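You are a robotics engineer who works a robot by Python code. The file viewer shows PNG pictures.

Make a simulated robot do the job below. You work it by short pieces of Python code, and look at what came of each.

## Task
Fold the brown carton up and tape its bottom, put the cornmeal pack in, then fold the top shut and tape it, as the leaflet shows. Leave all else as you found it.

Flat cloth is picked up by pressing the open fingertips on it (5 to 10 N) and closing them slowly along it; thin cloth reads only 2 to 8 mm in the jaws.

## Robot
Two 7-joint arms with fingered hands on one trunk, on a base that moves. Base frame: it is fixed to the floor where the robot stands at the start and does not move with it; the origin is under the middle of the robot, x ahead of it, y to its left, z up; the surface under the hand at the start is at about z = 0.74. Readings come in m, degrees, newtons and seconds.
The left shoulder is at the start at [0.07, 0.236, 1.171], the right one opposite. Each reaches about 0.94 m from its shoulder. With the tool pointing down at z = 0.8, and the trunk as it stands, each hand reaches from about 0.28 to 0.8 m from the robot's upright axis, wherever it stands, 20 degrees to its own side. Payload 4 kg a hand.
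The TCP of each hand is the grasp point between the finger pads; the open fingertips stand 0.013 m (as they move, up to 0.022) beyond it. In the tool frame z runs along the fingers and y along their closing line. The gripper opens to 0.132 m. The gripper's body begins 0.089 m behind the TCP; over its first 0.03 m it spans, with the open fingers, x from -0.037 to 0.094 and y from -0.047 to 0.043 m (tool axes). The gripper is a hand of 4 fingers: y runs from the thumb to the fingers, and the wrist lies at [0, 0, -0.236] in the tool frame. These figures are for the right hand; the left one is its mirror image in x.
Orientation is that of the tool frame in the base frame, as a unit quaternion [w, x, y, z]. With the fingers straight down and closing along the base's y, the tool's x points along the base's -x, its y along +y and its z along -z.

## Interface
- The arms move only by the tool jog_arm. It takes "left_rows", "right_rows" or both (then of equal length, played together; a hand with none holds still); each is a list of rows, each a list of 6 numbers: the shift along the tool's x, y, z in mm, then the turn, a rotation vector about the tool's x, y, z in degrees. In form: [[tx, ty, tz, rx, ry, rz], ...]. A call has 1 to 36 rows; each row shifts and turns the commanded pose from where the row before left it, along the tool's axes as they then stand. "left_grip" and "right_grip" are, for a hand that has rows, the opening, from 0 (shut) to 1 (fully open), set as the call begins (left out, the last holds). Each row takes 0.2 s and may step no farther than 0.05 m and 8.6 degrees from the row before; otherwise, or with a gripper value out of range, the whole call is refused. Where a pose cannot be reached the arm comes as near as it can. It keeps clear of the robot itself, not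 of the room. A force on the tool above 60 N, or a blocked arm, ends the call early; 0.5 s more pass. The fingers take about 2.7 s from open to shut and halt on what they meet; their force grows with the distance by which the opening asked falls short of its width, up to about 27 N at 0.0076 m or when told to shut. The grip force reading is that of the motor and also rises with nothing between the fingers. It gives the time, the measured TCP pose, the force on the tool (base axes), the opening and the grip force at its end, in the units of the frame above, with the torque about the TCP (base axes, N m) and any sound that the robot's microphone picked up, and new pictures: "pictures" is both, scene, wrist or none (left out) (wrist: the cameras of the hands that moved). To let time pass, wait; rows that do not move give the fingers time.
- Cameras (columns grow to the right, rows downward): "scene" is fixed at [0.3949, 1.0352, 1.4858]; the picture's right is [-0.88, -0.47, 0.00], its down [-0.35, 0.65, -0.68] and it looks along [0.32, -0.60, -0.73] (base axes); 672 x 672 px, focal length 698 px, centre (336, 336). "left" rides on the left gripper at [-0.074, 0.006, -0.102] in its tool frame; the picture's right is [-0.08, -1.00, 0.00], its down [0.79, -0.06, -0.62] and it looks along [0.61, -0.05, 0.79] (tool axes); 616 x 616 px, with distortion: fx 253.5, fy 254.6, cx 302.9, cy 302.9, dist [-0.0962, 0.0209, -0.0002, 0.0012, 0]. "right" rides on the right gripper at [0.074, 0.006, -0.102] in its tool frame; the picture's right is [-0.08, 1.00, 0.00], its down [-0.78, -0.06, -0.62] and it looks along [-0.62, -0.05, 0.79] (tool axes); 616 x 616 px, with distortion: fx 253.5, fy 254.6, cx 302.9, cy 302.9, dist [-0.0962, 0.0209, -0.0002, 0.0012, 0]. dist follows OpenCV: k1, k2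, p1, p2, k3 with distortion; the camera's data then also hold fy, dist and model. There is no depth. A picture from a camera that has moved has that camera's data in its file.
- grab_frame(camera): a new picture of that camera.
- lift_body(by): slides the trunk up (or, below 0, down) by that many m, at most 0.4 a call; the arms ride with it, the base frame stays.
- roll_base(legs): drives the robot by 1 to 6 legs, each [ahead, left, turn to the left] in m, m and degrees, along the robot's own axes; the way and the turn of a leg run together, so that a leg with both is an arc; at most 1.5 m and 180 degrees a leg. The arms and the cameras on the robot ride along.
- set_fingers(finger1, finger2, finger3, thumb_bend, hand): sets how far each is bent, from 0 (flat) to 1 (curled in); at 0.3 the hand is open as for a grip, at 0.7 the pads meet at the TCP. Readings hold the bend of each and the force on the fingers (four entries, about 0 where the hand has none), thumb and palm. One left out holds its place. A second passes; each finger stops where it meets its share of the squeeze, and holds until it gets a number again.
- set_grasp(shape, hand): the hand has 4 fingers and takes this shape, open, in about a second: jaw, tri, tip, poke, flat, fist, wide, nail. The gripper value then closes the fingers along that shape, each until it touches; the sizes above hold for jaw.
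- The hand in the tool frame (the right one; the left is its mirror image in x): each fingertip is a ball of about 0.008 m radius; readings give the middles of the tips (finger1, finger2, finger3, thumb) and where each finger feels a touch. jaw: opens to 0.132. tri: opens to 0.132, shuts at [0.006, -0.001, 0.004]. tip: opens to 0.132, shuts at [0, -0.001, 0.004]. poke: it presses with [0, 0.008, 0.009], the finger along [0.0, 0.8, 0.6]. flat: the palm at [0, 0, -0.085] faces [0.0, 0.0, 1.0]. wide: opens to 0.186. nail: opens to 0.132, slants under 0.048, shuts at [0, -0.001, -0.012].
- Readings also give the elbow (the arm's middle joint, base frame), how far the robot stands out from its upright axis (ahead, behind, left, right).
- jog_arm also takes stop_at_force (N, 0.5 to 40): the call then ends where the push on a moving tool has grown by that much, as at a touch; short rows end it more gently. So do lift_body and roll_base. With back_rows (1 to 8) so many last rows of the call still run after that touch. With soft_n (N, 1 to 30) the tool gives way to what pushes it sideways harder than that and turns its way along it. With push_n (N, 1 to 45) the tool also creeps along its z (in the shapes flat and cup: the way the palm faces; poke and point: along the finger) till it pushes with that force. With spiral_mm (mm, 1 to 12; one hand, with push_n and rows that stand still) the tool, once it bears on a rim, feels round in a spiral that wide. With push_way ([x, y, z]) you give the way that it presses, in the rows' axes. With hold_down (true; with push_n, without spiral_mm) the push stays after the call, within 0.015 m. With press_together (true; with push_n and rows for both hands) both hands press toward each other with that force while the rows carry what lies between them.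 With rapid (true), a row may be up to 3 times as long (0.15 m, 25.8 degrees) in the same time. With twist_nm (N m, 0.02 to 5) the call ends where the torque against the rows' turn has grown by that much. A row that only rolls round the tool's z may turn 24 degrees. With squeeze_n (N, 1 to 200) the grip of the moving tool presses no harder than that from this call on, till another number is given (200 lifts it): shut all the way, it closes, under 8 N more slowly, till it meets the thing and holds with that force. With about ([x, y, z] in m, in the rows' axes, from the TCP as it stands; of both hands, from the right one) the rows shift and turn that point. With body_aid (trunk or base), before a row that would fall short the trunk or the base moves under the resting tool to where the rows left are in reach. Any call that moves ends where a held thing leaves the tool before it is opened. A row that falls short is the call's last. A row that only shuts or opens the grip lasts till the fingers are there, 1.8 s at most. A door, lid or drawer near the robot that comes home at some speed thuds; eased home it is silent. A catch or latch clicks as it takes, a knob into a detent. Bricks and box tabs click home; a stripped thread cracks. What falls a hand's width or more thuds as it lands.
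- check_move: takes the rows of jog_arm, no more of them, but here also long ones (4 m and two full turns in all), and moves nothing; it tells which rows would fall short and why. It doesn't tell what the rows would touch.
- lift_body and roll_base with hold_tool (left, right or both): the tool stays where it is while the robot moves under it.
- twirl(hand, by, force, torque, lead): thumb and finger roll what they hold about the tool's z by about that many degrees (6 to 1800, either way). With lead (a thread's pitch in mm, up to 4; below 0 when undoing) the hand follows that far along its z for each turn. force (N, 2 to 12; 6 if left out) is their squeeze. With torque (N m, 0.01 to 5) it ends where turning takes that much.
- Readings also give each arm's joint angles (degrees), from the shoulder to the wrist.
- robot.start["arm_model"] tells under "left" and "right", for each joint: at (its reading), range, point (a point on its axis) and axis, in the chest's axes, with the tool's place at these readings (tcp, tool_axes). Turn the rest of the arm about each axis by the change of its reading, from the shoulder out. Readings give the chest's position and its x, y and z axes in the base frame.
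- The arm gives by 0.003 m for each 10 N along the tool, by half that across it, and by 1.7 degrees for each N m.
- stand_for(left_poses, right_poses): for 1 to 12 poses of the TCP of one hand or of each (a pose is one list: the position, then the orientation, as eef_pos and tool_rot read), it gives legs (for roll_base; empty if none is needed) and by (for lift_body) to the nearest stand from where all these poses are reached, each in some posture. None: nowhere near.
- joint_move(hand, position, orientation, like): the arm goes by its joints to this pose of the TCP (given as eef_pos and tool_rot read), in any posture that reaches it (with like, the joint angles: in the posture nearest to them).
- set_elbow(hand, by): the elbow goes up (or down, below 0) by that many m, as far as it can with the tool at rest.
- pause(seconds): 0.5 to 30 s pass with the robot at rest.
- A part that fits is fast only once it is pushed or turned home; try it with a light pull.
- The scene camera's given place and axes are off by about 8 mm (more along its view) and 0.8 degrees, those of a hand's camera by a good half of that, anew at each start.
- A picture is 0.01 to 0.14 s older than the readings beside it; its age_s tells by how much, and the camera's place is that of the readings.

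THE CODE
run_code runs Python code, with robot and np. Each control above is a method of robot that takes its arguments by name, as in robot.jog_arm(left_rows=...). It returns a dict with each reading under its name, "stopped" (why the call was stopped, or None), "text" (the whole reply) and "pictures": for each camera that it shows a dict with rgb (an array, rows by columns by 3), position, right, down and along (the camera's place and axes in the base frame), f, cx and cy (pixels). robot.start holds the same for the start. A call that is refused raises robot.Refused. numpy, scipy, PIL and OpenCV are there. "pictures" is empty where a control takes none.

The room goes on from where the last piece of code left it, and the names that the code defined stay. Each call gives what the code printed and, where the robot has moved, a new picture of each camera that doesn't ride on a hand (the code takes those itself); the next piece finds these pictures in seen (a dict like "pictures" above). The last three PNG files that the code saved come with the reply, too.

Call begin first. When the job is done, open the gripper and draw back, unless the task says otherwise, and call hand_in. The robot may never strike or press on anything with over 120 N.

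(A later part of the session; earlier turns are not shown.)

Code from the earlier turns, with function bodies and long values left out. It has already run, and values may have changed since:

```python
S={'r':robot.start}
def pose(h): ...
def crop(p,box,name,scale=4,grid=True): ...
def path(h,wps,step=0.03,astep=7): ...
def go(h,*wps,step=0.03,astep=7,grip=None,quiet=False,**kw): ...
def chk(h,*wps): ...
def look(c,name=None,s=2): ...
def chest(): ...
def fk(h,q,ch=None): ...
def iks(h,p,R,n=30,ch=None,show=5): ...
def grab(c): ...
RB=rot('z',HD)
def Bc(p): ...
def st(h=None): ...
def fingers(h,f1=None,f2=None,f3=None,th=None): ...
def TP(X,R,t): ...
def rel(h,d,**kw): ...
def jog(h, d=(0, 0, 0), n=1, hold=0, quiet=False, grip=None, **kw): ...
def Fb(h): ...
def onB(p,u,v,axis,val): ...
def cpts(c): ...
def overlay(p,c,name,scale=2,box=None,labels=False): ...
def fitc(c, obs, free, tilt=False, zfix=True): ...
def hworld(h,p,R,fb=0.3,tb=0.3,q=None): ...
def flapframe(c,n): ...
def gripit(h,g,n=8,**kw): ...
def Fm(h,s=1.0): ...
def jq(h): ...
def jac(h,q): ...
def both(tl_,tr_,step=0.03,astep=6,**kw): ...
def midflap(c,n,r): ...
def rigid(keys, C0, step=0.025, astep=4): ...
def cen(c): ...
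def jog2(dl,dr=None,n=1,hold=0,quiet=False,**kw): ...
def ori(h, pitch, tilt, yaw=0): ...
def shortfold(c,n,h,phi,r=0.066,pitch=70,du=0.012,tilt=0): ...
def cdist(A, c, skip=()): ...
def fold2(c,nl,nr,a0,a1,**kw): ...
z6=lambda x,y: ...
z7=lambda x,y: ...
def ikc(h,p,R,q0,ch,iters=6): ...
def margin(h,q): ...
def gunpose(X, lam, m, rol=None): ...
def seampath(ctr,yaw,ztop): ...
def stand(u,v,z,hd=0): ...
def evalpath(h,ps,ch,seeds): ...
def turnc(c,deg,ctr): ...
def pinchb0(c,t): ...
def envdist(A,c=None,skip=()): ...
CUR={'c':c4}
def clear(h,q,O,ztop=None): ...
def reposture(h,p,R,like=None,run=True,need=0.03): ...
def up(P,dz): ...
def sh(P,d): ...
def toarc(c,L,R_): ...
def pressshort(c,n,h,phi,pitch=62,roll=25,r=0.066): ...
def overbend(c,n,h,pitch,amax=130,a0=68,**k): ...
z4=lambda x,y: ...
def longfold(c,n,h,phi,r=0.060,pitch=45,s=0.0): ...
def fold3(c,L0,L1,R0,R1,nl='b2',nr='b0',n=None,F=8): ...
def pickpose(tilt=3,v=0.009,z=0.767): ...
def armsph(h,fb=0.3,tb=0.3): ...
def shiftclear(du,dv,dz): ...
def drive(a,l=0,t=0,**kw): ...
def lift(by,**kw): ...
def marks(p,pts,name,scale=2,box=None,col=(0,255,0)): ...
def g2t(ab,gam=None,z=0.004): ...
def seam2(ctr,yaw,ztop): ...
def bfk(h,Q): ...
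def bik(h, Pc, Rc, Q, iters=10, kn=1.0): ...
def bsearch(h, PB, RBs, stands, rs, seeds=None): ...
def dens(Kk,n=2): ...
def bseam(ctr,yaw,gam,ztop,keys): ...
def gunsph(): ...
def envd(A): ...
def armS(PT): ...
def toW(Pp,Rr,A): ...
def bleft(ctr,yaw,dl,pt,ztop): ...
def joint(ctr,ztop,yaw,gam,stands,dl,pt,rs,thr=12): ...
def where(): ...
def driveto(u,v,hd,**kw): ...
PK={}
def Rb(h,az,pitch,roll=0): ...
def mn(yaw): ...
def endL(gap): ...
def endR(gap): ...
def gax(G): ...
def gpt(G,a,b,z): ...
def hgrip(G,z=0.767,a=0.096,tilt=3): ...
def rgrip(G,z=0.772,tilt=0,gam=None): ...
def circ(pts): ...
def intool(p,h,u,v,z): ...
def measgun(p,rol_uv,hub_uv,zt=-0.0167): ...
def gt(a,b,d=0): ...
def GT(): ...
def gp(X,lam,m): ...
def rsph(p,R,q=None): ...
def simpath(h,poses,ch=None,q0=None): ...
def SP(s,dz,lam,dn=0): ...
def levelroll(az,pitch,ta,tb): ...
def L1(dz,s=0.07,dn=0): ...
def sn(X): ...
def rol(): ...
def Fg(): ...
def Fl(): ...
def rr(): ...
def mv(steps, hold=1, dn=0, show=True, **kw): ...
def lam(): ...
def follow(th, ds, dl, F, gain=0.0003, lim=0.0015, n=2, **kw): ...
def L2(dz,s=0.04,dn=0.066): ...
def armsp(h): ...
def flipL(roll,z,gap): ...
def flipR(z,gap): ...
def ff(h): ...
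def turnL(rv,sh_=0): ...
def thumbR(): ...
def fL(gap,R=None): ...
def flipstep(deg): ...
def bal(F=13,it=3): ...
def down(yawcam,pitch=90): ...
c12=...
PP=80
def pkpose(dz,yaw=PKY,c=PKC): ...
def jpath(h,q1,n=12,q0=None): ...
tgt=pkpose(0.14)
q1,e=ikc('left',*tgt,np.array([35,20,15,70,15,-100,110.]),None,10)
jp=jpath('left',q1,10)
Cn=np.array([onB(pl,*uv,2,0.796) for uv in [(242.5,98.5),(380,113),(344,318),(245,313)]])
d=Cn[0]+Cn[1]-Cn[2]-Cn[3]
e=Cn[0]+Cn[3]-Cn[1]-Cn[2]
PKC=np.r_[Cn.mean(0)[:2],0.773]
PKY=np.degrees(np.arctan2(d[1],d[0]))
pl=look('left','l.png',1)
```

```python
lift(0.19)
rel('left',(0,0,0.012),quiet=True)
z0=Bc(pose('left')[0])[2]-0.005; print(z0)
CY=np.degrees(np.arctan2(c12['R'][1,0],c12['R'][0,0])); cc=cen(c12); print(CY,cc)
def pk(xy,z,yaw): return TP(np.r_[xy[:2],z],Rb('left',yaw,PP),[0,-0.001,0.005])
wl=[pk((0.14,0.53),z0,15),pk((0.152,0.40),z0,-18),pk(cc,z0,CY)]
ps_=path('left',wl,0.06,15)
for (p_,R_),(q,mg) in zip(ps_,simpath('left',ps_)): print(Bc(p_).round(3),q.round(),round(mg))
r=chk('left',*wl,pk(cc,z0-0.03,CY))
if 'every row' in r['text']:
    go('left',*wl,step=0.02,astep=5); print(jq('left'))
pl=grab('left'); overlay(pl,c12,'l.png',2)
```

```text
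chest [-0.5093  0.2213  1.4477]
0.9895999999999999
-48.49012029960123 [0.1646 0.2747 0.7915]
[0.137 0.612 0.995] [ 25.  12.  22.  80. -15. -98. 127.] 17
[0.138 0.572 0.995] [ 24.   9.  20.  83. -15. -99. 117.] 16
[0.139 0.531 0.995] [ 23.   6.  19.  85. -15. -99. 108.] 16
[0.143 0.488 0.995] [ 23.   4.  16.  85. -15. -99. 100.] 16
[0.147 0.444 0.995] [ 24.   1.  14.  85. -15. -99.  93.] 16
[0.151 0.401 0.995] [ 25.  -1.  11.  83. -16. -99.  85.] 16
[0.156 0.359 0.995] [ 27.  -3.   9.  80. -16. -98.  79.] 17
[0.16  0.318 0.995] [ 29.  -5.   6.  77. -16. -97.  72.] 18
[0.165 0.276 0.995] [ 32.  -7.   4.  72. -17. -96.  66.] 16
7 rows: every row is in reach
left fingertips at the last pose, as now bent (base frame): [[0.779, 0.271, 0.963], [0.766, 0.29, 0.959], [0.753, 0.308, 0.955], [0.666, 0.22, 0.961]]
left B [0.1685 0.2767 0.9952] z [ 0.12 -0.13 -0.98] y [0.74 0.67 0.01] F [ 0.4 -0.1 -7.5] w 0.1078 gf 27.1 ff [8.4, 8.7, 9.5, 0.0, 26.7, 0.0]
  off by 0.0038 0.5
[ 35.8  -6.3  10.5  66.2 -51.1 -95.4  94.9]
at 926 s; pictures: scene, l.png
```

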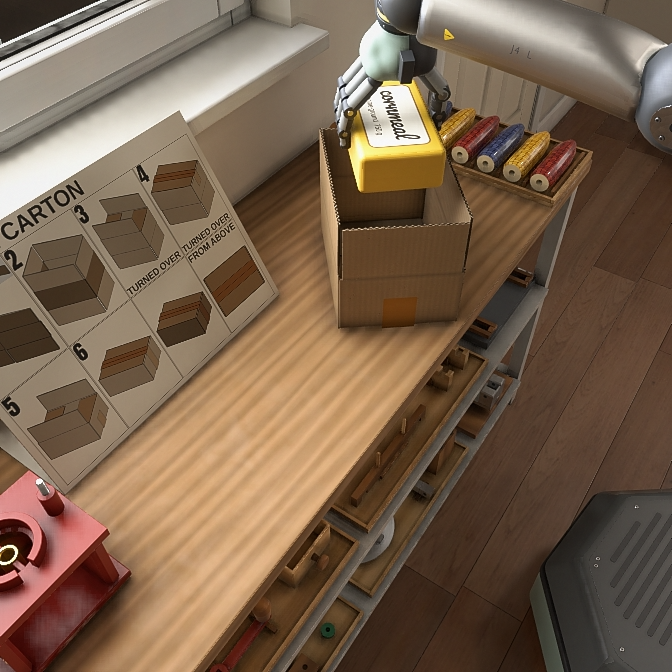

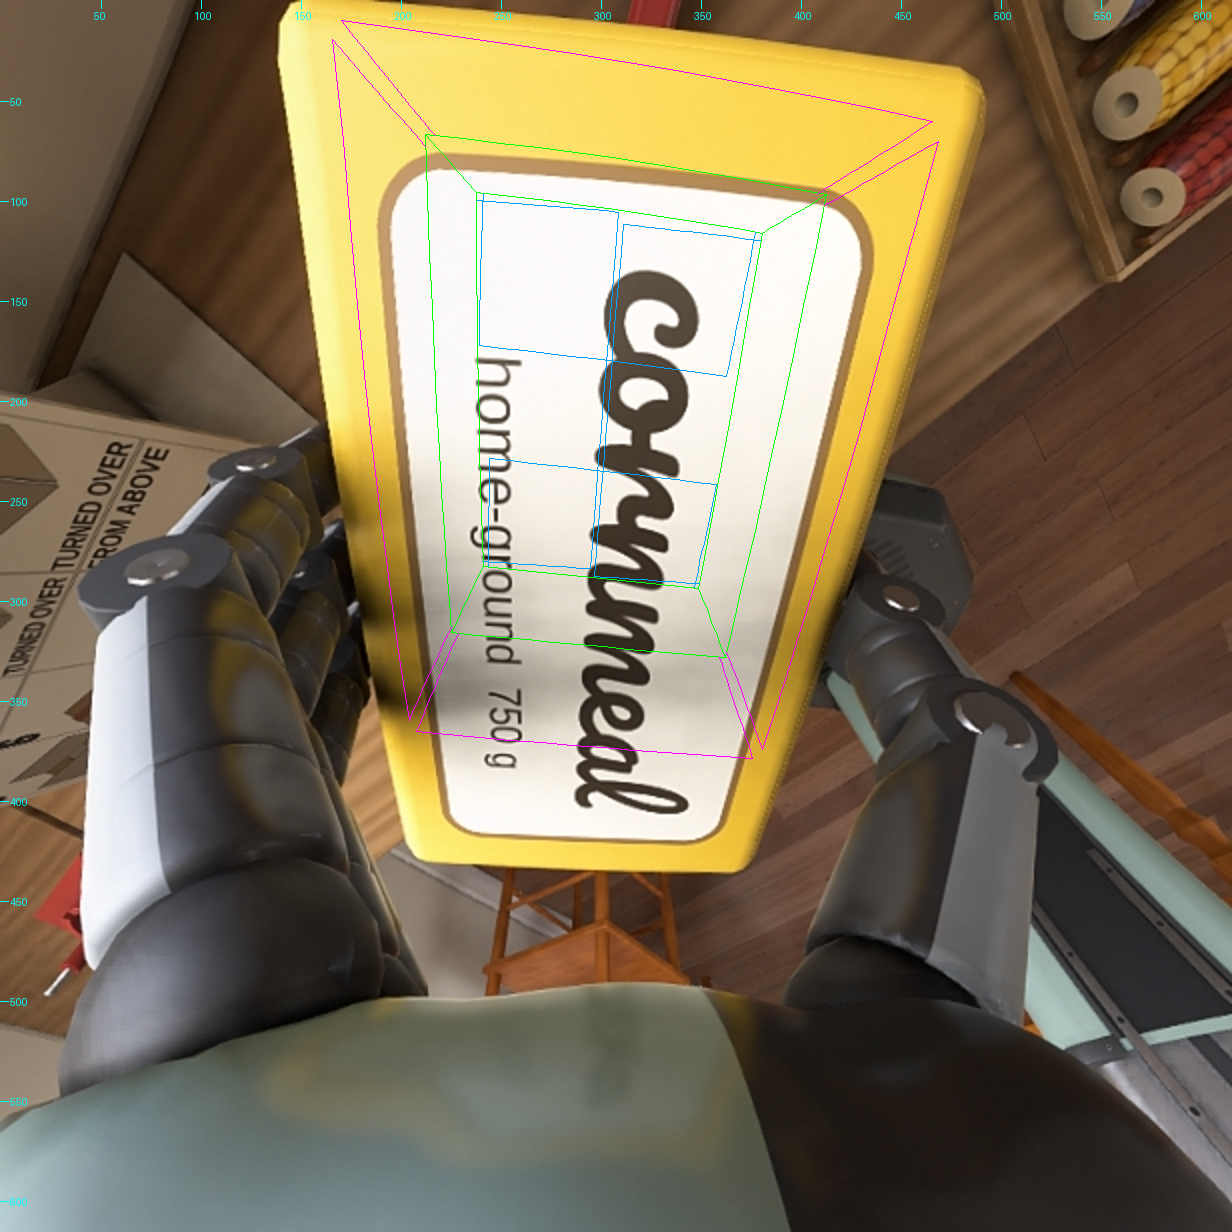

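```python
go('left',pk((0.163,0.273),z0-0.005,CY-0.5),step=0.005)
r=lift(-0.10,stop_at_force=4); st('left')
ps=grab('scene'); crop(ps,(290,60,500,340),'s.png',4)
if not r['stopped']:
    r=lift(-0.09,stop_at_force=4); st('left'); print(S['r'].get('left_touch'))
pl=look('left','l.png',1)
```

```text
left B [0.1609 0.2731 0.9889] z [ 0.11 -0.13 -0.99] y [0.75 0.66 0.  ] F [ 0.   0.7 -7.3] w 0.1078 gf 26.9 ff [8.4, 8.8, 9.4, 0.0, 26.7, 0.0]
chest [-0.5089  0.2181  1.3531]
left B [0.1609 0.2729 0.8909] z [ 0.11 -0.13 -0.99] y [0.75 0.66 0.  ] F [ 0.2  0.4 -8.1] w 0.1078 gf 27.2 ff [8.5, 8.9, 9.4, 0.0, 26.7, 0.0]
chest [-0.5098  0.2178  1.2602]
left B [0.1616 0.2733 0.7985] z [ 0.11 -0.13 -0.99] y [0.75 0.66 0.  ] F [ 0.2  0.4 -7.8] w 0.1075 gf 26.7 ff [8.2, 8.5, 9.5, 0.0, 26.3, 0.0]
[[-0.023, 0.057, 0.0057], [0.0, 0.057, 0.0061], [0.0237, 0.0575, 0.0055], [0.0008, -0.0528, 0.003]]
at 940 s; pictures: scene, s.png, l.png
```

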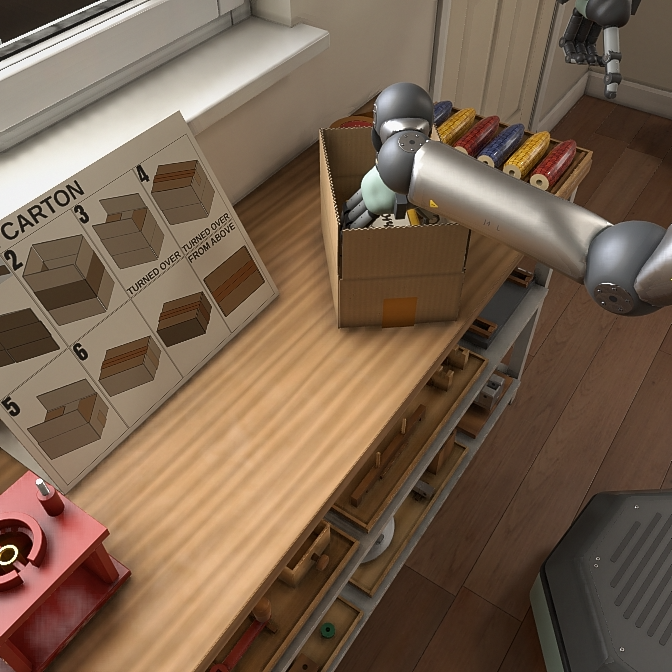

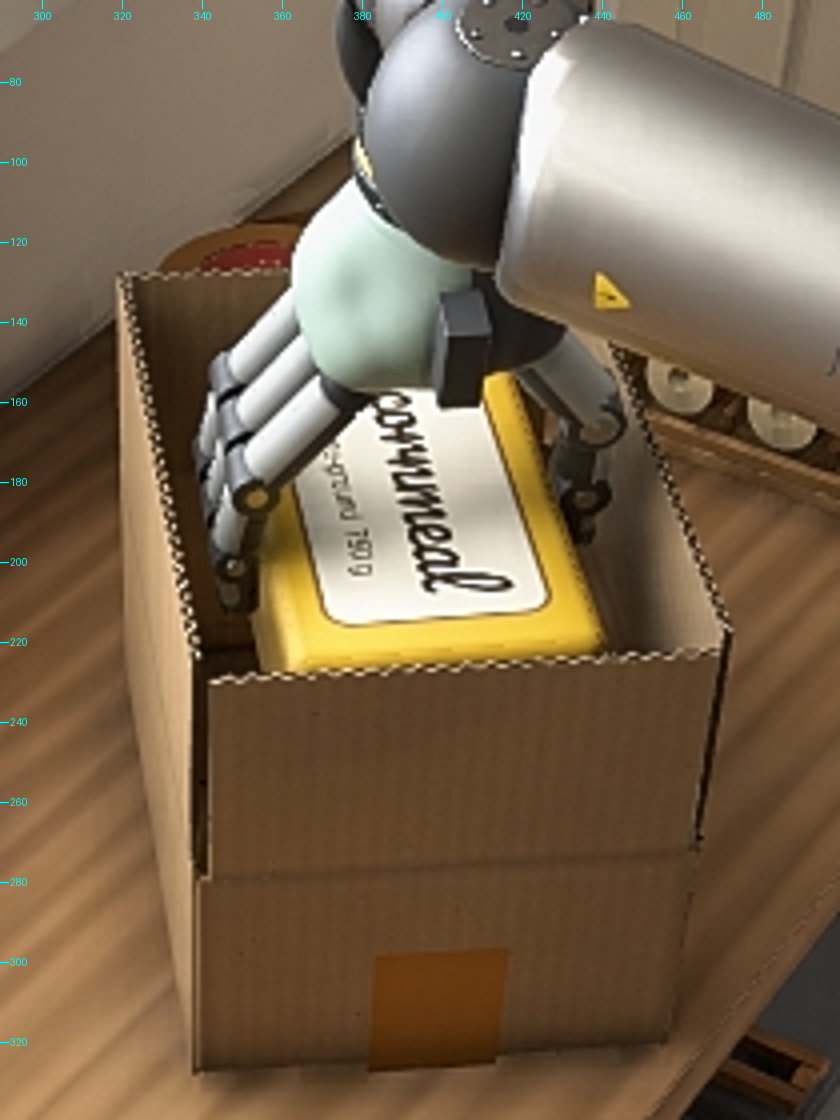

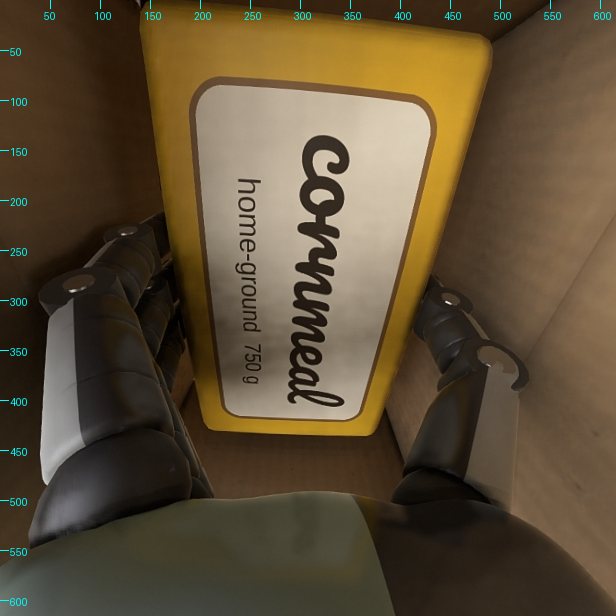

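```python
for i in range(10):
    if Fb('left')[2]>-0.5: break
    jog('left',(0,0,-0.002),hold=2,quiet=True); print(Bc(pose('left')[0]).round(4),Fb('left').round(1),S['r']['left_torque'])
if Fb('left')[2]>-1:
    gripit('left',0.90,n=5)
    r=lift(0.19,stop_at_force=4); st('left')
plP=look('left','l.png',2); psP=grab('scene')
```

```text
[0.161  0.2741 0.7972] [-0.8 -0.1 -7.6] [0.0, 0.0, 0.0]
[0.1602 0.2753 0.7956] [ 0.  -0.2 -7.7] [-0.01, 0.05, 0.02]
[0.16   0.2746 0.7941] [-0.7 -0.2 -8.1] [0.0, 0.0, -0.01]
[0.1617 0.2731 0.7905] [ 0.   0.6 -7.9] [-0.01, 0.03, -0.01]
[0.1608 0.2732 0.7887] [ 0.1 -0.2 -8.4] [0.0, -0.01, 0.01]
[0.1603 0.274  0.7868] [ 0.2 -0.1 -6.3] [-0.02, -0.05, 0.0]
[0.1603 0.2739 0.7866] [-0.3  1.2 -1.3] [0.01, 0.02, 0.01]
[0.1604 0.2737 0.7864] [0.2 2.  1.5] [0.01, -0.04, -0.02]
left B [0.1598 0.274  0.7867] z [ 0.11 -0.12 -0.99] y [0.75 0.66 0.01] F [-0.2  0.3  0.1] w 0.1192 gf 0.1 ff [0.0, 0.0, 0.0, 0.1, 0.0, 0.1]
chest [-0.5104  0.2193  1.4495]
left B [0.1605 0.2733 0.9777] z [ 0.11 -0.12 -0.99] y [0.75 0.66 0.01] F [0.5 0.5 0.1] w 0.1192 gf 0.1 ff [0.1, 0.0, 0.0, 0.1, 0.1, 0.1]
at 961 s; pictures: scene, l.png
```

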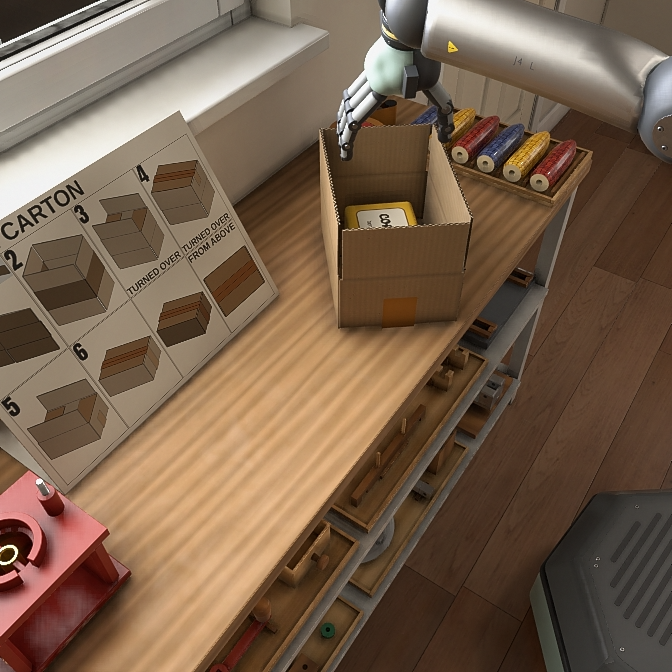

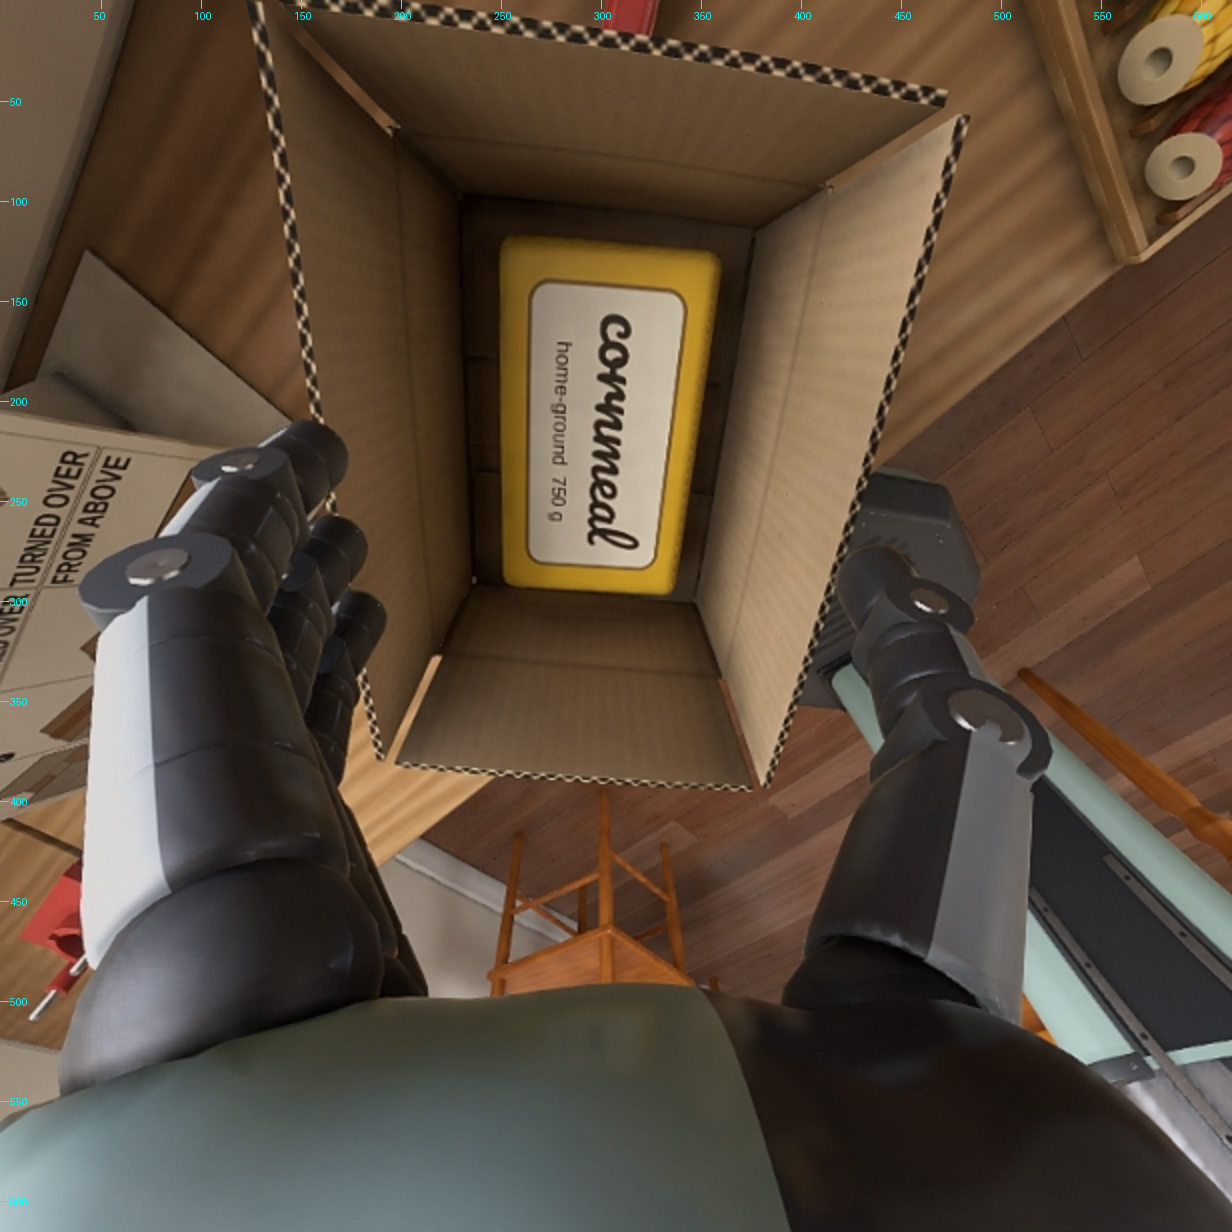

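```python
obs=[(plP,'b2e0',128,-3),(plP,'b2e1',191,379),(plP,'b0e1',481,59),(plP,'b0e0',383,394),(plP,'b1e0',473,49),(plP,'b3e0',198,381),(plP,'b3e1',377,395),(plP,'bc2',196,63),(plP,'bc1',415,93),(plP,'bc3',217,329),(plP,'bc0',363,342)]
obs+=[(psP,'b2e0',320.5,129),(psP,'b2e1',338.5,224),(psP,'b0e1',433,124),(psP,'b0e0',471.5,217),(psP,'b3e0',342,230),(psP,'b3e1',469.5,222.5),(psP,'bc3',338.5,279),(psP,'bc0',464.5,272),(psP,'tc3',338.5,327)]
c13=fitc(c12,obs,['b0','b1','b2','b3','th','L','W','H','F']); CUR['c']=c13; print(cen(c13))
overlay(plP,c13,'l.png',2)
```

```text
res [1.3 0.4 0.2 1.8 1.9 1.9 0.9 2.6 1.3 1.3 2.4 1.1 2.6 1.9 3.9 2.4 0.9 1.6 0.2 2.7]
o [0.0131 0.3165 0.7421] x [ 0.6584 -0.7526 -0.0001] z [ 0.0001 -0.0001  1.    ] {'b0': -0.2985, 'b1': 0.6423, 'b2': 0.0915, 'b3': 0.6343, 'th': 87.534, 'L': 0.2441, 'W': 0.1719, 'H': 0.1029, 'F': 0.0847}
[0.1605 0.2785 0.7935]
at 961 s; pictures: l.png
```

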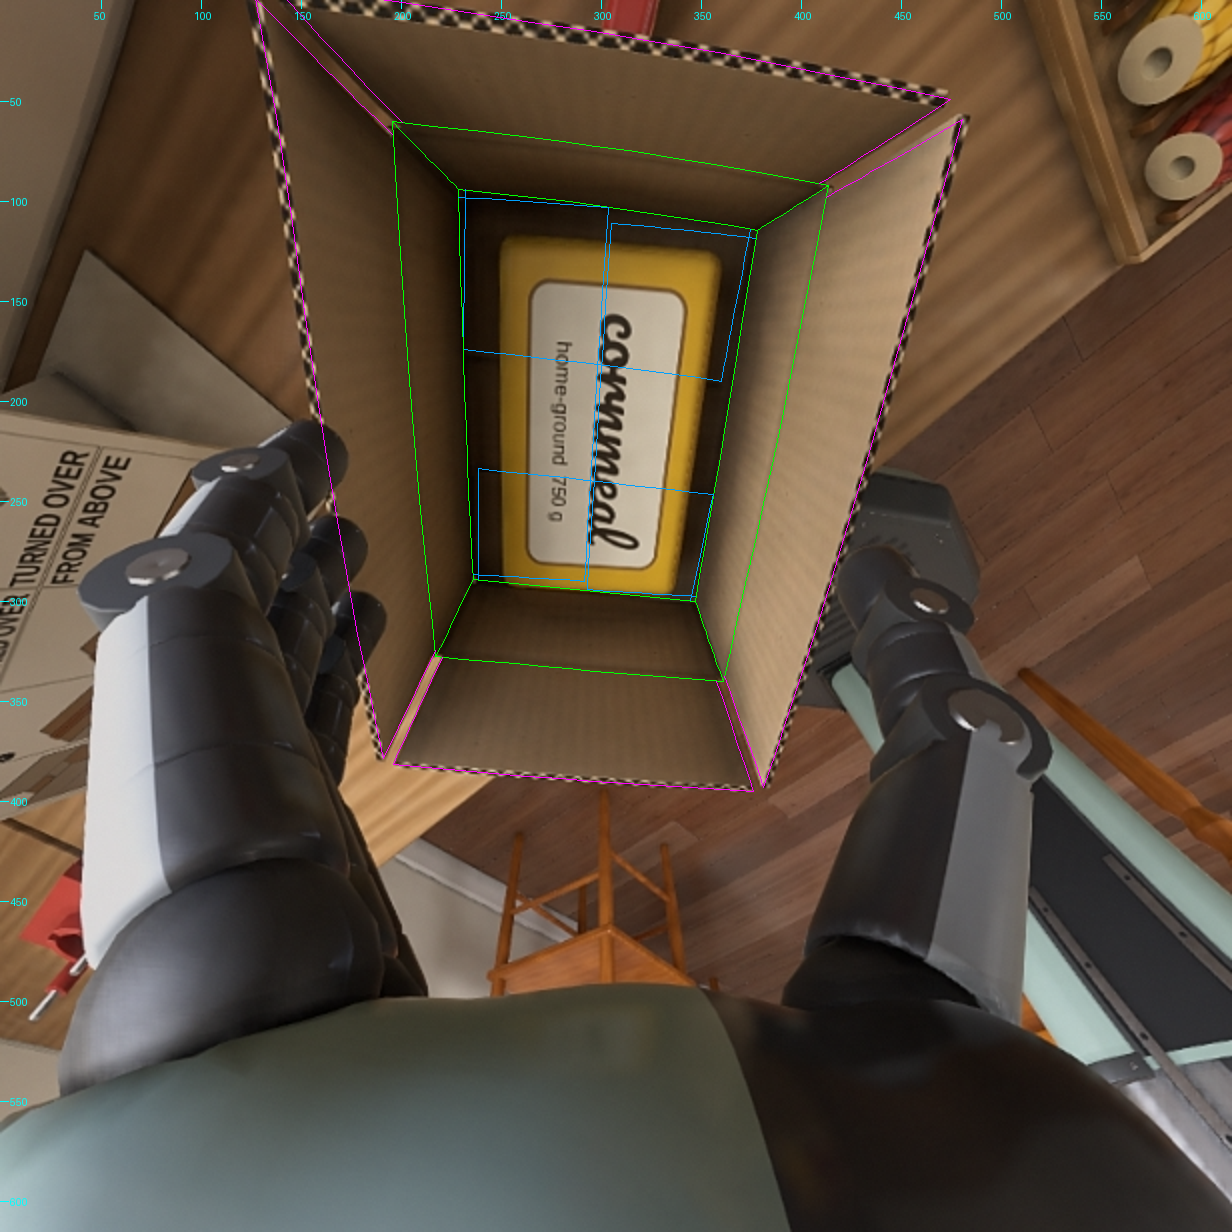

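```python
YAW=np.degrees(np.arctan2(c13['R'][1,0],c13['R'][0,0]))+180; m,n=mn(YAW); CC=cen(c13).copy(); CC[2]=0.845; print(YAW,CC)
gripit('left',0.72,n=3); TL=np.array(S['r']['left_fingertips']); print(TL,S['r']['left_bend'])
def onflap(c,nm,phi,r,off=0.0,gap=0.0):
    # centre of a fingertip ball on the outer face of flap nm at angle phi; off: along the hinge from its middle
    c2=dict(c); c2[nm]=phi; r0,d,f,no=flapframe(c2,nm); q=cpts(c2)
    return (q[nm+'r0']+q[nm+'r1'])/2+d*off+f*r+no*(0.010+gap)
RS=Rb('left',YAW-90-2.5,82)
def nearp(phi,gap=0): return TP(onflap(c13,'b3',phi,0.070,-0.022,gap)-[0,0,0.002],RS,TL[1])
def farp(phi,gap=0): return TP(onflap(c13,'b1',phi,0.070,0.022,gap)-[0,0,0.002],RS,TL[3])
print(sn(onflap(c13,'b3',0,0.07,-0.022)),sn(onflap(c13,'b1',0,0.07,0.022)))
for nm,fn_,cc_ in (('b3',nearp,{}),('b1',farp,{'b3':70})):
    for phi in (0,30,60,90,103):
        c2=dict(c13,**cc_); c2[nm]=phi; A=hworld('left',*fn_(phi),0.42,0.42); print(nm,phi,cdist(A,c2),cdist(A,c2,('b1','b3')))
c_,C_=chest()
for dz in (0,-0.04,-0.08):
    ps_=path('left',[up(nearp(0,0.008),0.04),nearp(0),nearp(50),nearp(103),up(nearp(60),0.06),up(farp(0,0.008),0.035),farp(0),farp(50),farp(100)],0.06,20)
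    o=simpath('left',ps_,(c_+[0,0,dz],C_)); print(dz,[round(x[1]) for x in o],o[-1][0].round())
```

```text
131.1803231370934 [0.1605 0.2785 0.845 ]
left B [0.1606 0.2732 0.9778] z [ 0.11 -0.12 -0.99] y [0.75 0.66 0.01] F [0.1 0.1 0.1] w 0.0948 gf 0.1 ff [0.0, 0.1, 0.0, 0.0, 0.1, 0.1]
[[-0.0229  0.055   0.0059]
 [ 0.      0.055   0.0052]
 [ 0.0232  0.0549  0.006 ]
 [-0.0001 -0.0574  0.0039]] [0.41, 0.41, 0.42, 0.42]
[0.1311 0.0224 0.07  ] [-0.133   0.0216  0.0699]
b3 0 (-0.001, 'b3', 0) (0.033, 'b2', 0)
b3 30 (-0.003, 'b3', 18) (0.032, 'b2', 0)
b3 60 (-0.005, 'b3', 18) (0.034, 'b2', 0)
b3 90 (-0.005, 'b3', 18) (0.023, 'b2', 41)
b3 103 (-0.005, 'b3', 18) (0.007, 'b2', 41)
b1 0 (-0.001, 'b1', 27) (0.027, 'b2', 0)
b1 30 (-0.002, 'b1', 27) (0.025, 'b2', 0)
b1 60 (-0.002, 'b1', 27) (0.024, 'b2', 0)
b1 90 (-0.011, 'b3', 21) (0.022, 'b2', 41)
b1 103 (-0.011, 'b3', 4) (0.006, 'b2', 41)
0 [19, 20, 20, 18, 17, 23, 20, 18, 16, 18, 21, 16, -3, -21, -580, -1198] [114. -18. -24.   3. -77.  30.  60.]
-0.04 [15, 15, 14, 13, 11, 17, 21, 19, 17, 19, 17, 17, 12, 13, 18, 18] [ 37.  -5. -12.  45.  16. -78. 133.]
-0.08 [9, 9, 8, 7, 5, 11, 18, 21, 18, 20, 11, 17, 13, 13, 19, 19] [ 37.  -4. -14.  53.  23. -85. 128.]
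at 963 s; pictures: scene
```

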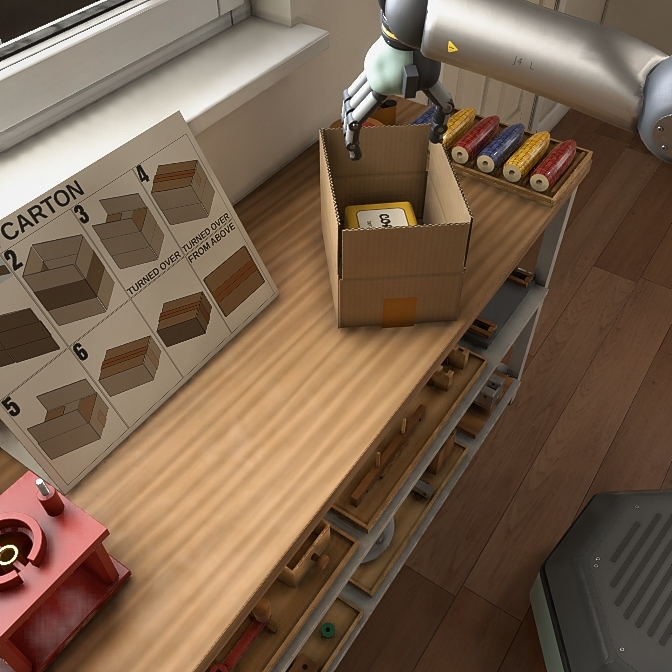

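```python
go('left',up(nearp(0,0.010),0.075),step=0.02,astep=6,quiet=True); lift(-0.04); print(jq('left'))
go('left',up(nearp(0,0.010),0.025),nearp(0,0.008),step=0.01,stop_at_force=4)
def arc(h,fn_,a0,a1,da=4,F=9):
    n_=max(1,int(np.ceil(abs(a1-a0)/da))); r=go(h,*[fn_(a) for a in np.linspace(a0,a1,n_+1)[1:]],step=0.012,stop_at_force=F,quiet=True)
    f=Fb(h); print(a1,'F',np.array([f@m,f@n,f[2]]).round(1),ff(h),sn(Bc(pose(h)[0]))); return not S['r']['stopped']
for a0,a1 in ((-4,25),(25,55),(55,80),(80,100)):
    if not arc('left',nearp,a0,a1): break
pl=look('left','l.png',1)
```

```text
off by 0.0037 0.2
chest [-0.5129  0.2188  1.4099]
[  23.5    1.5   -4.1   85.5  -12.6 -103.8  152. ]
left B [0.1221 0.3539 0.9178] z [ 0.11  0.09 -0.99] y [-0.62  0.78 -0.  ] F [0.5 0.7 0.4] w 0.0955 gf 0.1 ff [0.0, 0.0, 0.1, 0.0, 0.1, 0.1]
25 F [2.7 0.4 0.9] [0.3 1.  1.7 0.  0.  0. ] [0.0459 0.0174 0.0708]
55 F [ 3.5 -0.   2.3] [0.1 0.6 3.3 0.1 0.1 0.1] [0.0153 0.0179 0.052 ]
80 F [1.6 0.6 3. ] [0.  0.  3.7 0.  0.  0. ] [-0.0014  0.015   0.0271]
100 F [-0.7  0.6  3. ] [0.  0.1 3.1 0.1 0.  0. ] [-0.0052  0.0155  0.0006]
at 977 s; pictures: scene, l.png
```

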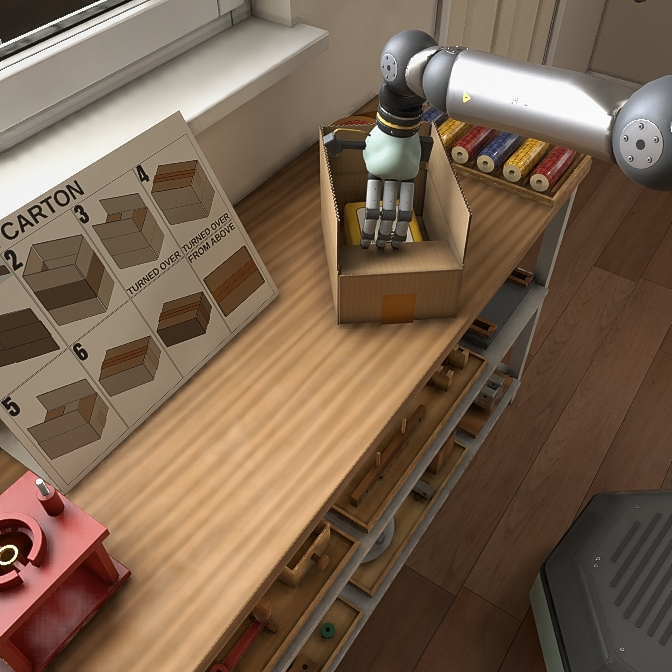

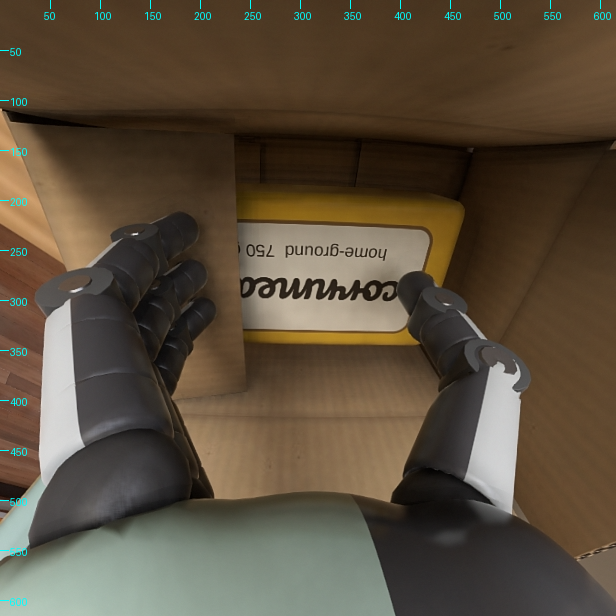

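```python
c13['o']=c13['o']-m*0.005
arc('left',nearp,100,104)
go('left',up(nearp(60),0.01),up(nearp(40),0.05),step=0.012,quiet=True)
go('left',up(farp(0,0.012),0.038),step=0.02,quiet=True)
ps=grab('scene'); overlay(ps,dict(c13,b3=72),'s.png',4,(290,100,500,340))
go('left',farp(0,0.010),step=0.01,stop_at_force=4)
for a0,a1 in ((-4,25),(25,55),(55,80),(80,98)):
    if not arc('left',farp,a0,a1): break
pl=look('left','l.png',1)
```

```text
104 F [0.7 0.  2.4] [0.  0.  2.8 0.1 0.1 0. ] [-0.0096  0.0162 -0.0058]
  off by 0.0037 0.1
>> left hand out of reach, approached as far as the arm can: row 3 (row 3: the arm is stretched; short by 0.008 m and 0.0 degrees)
left B [0.2405 0.224  0.9333] z [ 0.11  0.09 -0.99] y [-0.63  0.78  0.  ] F [ 0.3 -0.1  0.2] w 0.0952 gf 0.3 ff [0.1, 0.0, 0.1, 0.1, 0.1, 0.0]
  off by 0.0169 0.2
  off by 0.0049 0.4
25 F [-2.7  0.6  1.7] [0.1 0.  0.1 0.  2.9 0. ] [-0.0467  0.0217  0.0713]
  off by 0.0034 0.3
55 F [-0.8 -1.7  3.8] [0.  0.  0.  0.  4.1 0. ] [-0.0185  0.0262  0.0535]
  off by 0.004 0.5
80 F [-5.  -0.8  7.1] [0.  0.  6.3 0.  4.1 0.1] [-0.0073  0.0271  0.0247]
  off by 0.0042 0.4
98 F [-2.2  0.   8.1] [0.  0.  2.2 0.  5.5 0. ] [0.0039 0.0286 0.0021]
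at 992 s; pictures: scene, s.png, l.png
```

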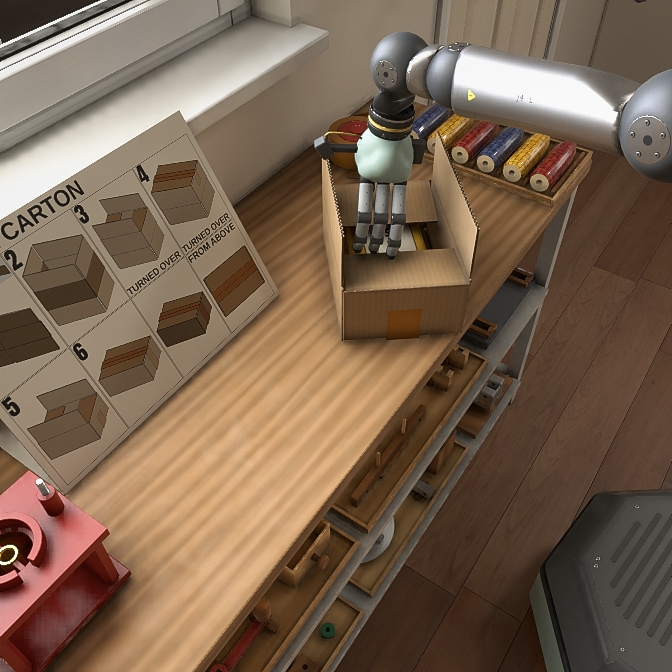

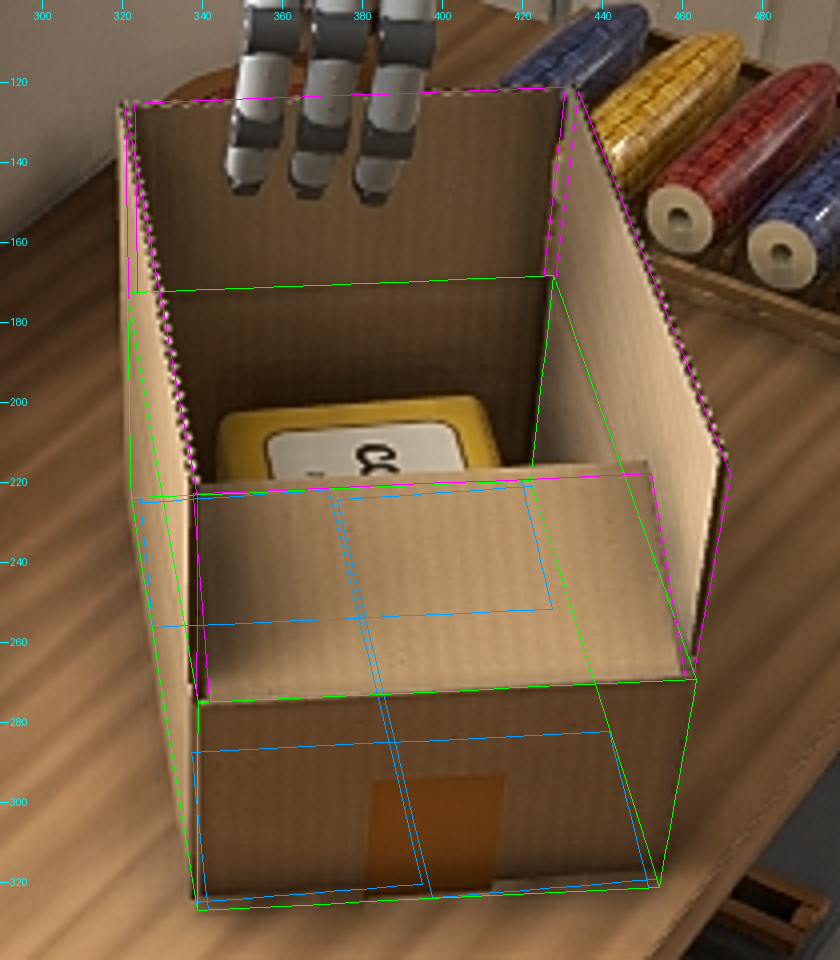

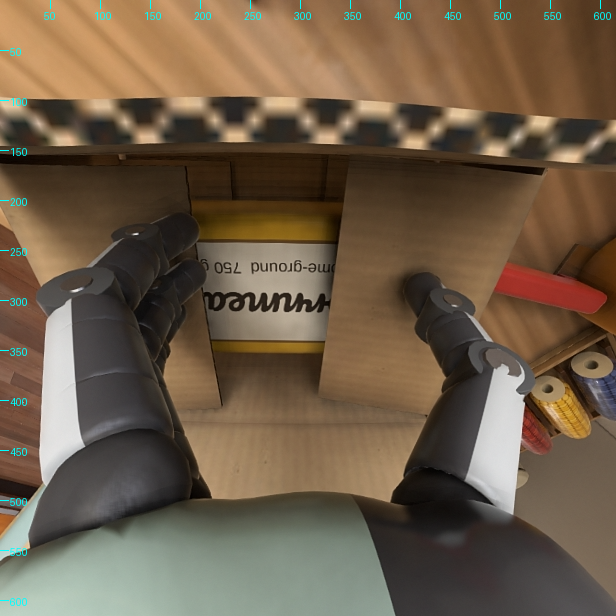

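```python
print(S['r']['left_fingertips'],S['r'].get('left_touch'),S['r']['left_bend'])
fingers('left',0.33,0.33,0.33,None); st('left'); print(S['r']['left_fingertips'],S['r'].get('left_touch'),S['r']['left_bend'])
ps=grab('scene'); pl=grab('left'); crop(ps,(305,120,495,350),'s.png',6); crop(pl,(0,80,616,450),'l.png',2)
```

```text
[[-0.0224, 0.0563, 0.0049], [-0.0002, 0.056, 0.0056], [0.0229, 0.07, 0.0015], [0.0001, -0.0599, 0.0024]] [None, None, [0.0284, 0.0748, 0.0102], [0.006, -0.0671, 0.0124]] [0.41, 0.41, 0.33, 0.4]
left B [0.1795 0.2991 0.8447] z [ 0.1   0.09 -0.99] y [-0.62  0.78  0.  ] F [ 1.7 -0.5  4.2] w 0.0998 gf 1.9 ff [0.1, 0.0, 1.7, 0.1, 3.1, 0.0]
[[-0.0235, 0.0675, 0.0054], [-0.0001, 0.0692, 0.0039], [0.0227, 0.0709, 0.0019], [0.0003, -0.0441, 0.0039]] [None, None, [0.0283, 0.0768, 0.0098], [0.0057, -0.0469, 0.015]] [0.34, 0.33, 0.32, 0.42]
at 994 s; pictures: scene, s.png, l.png
```

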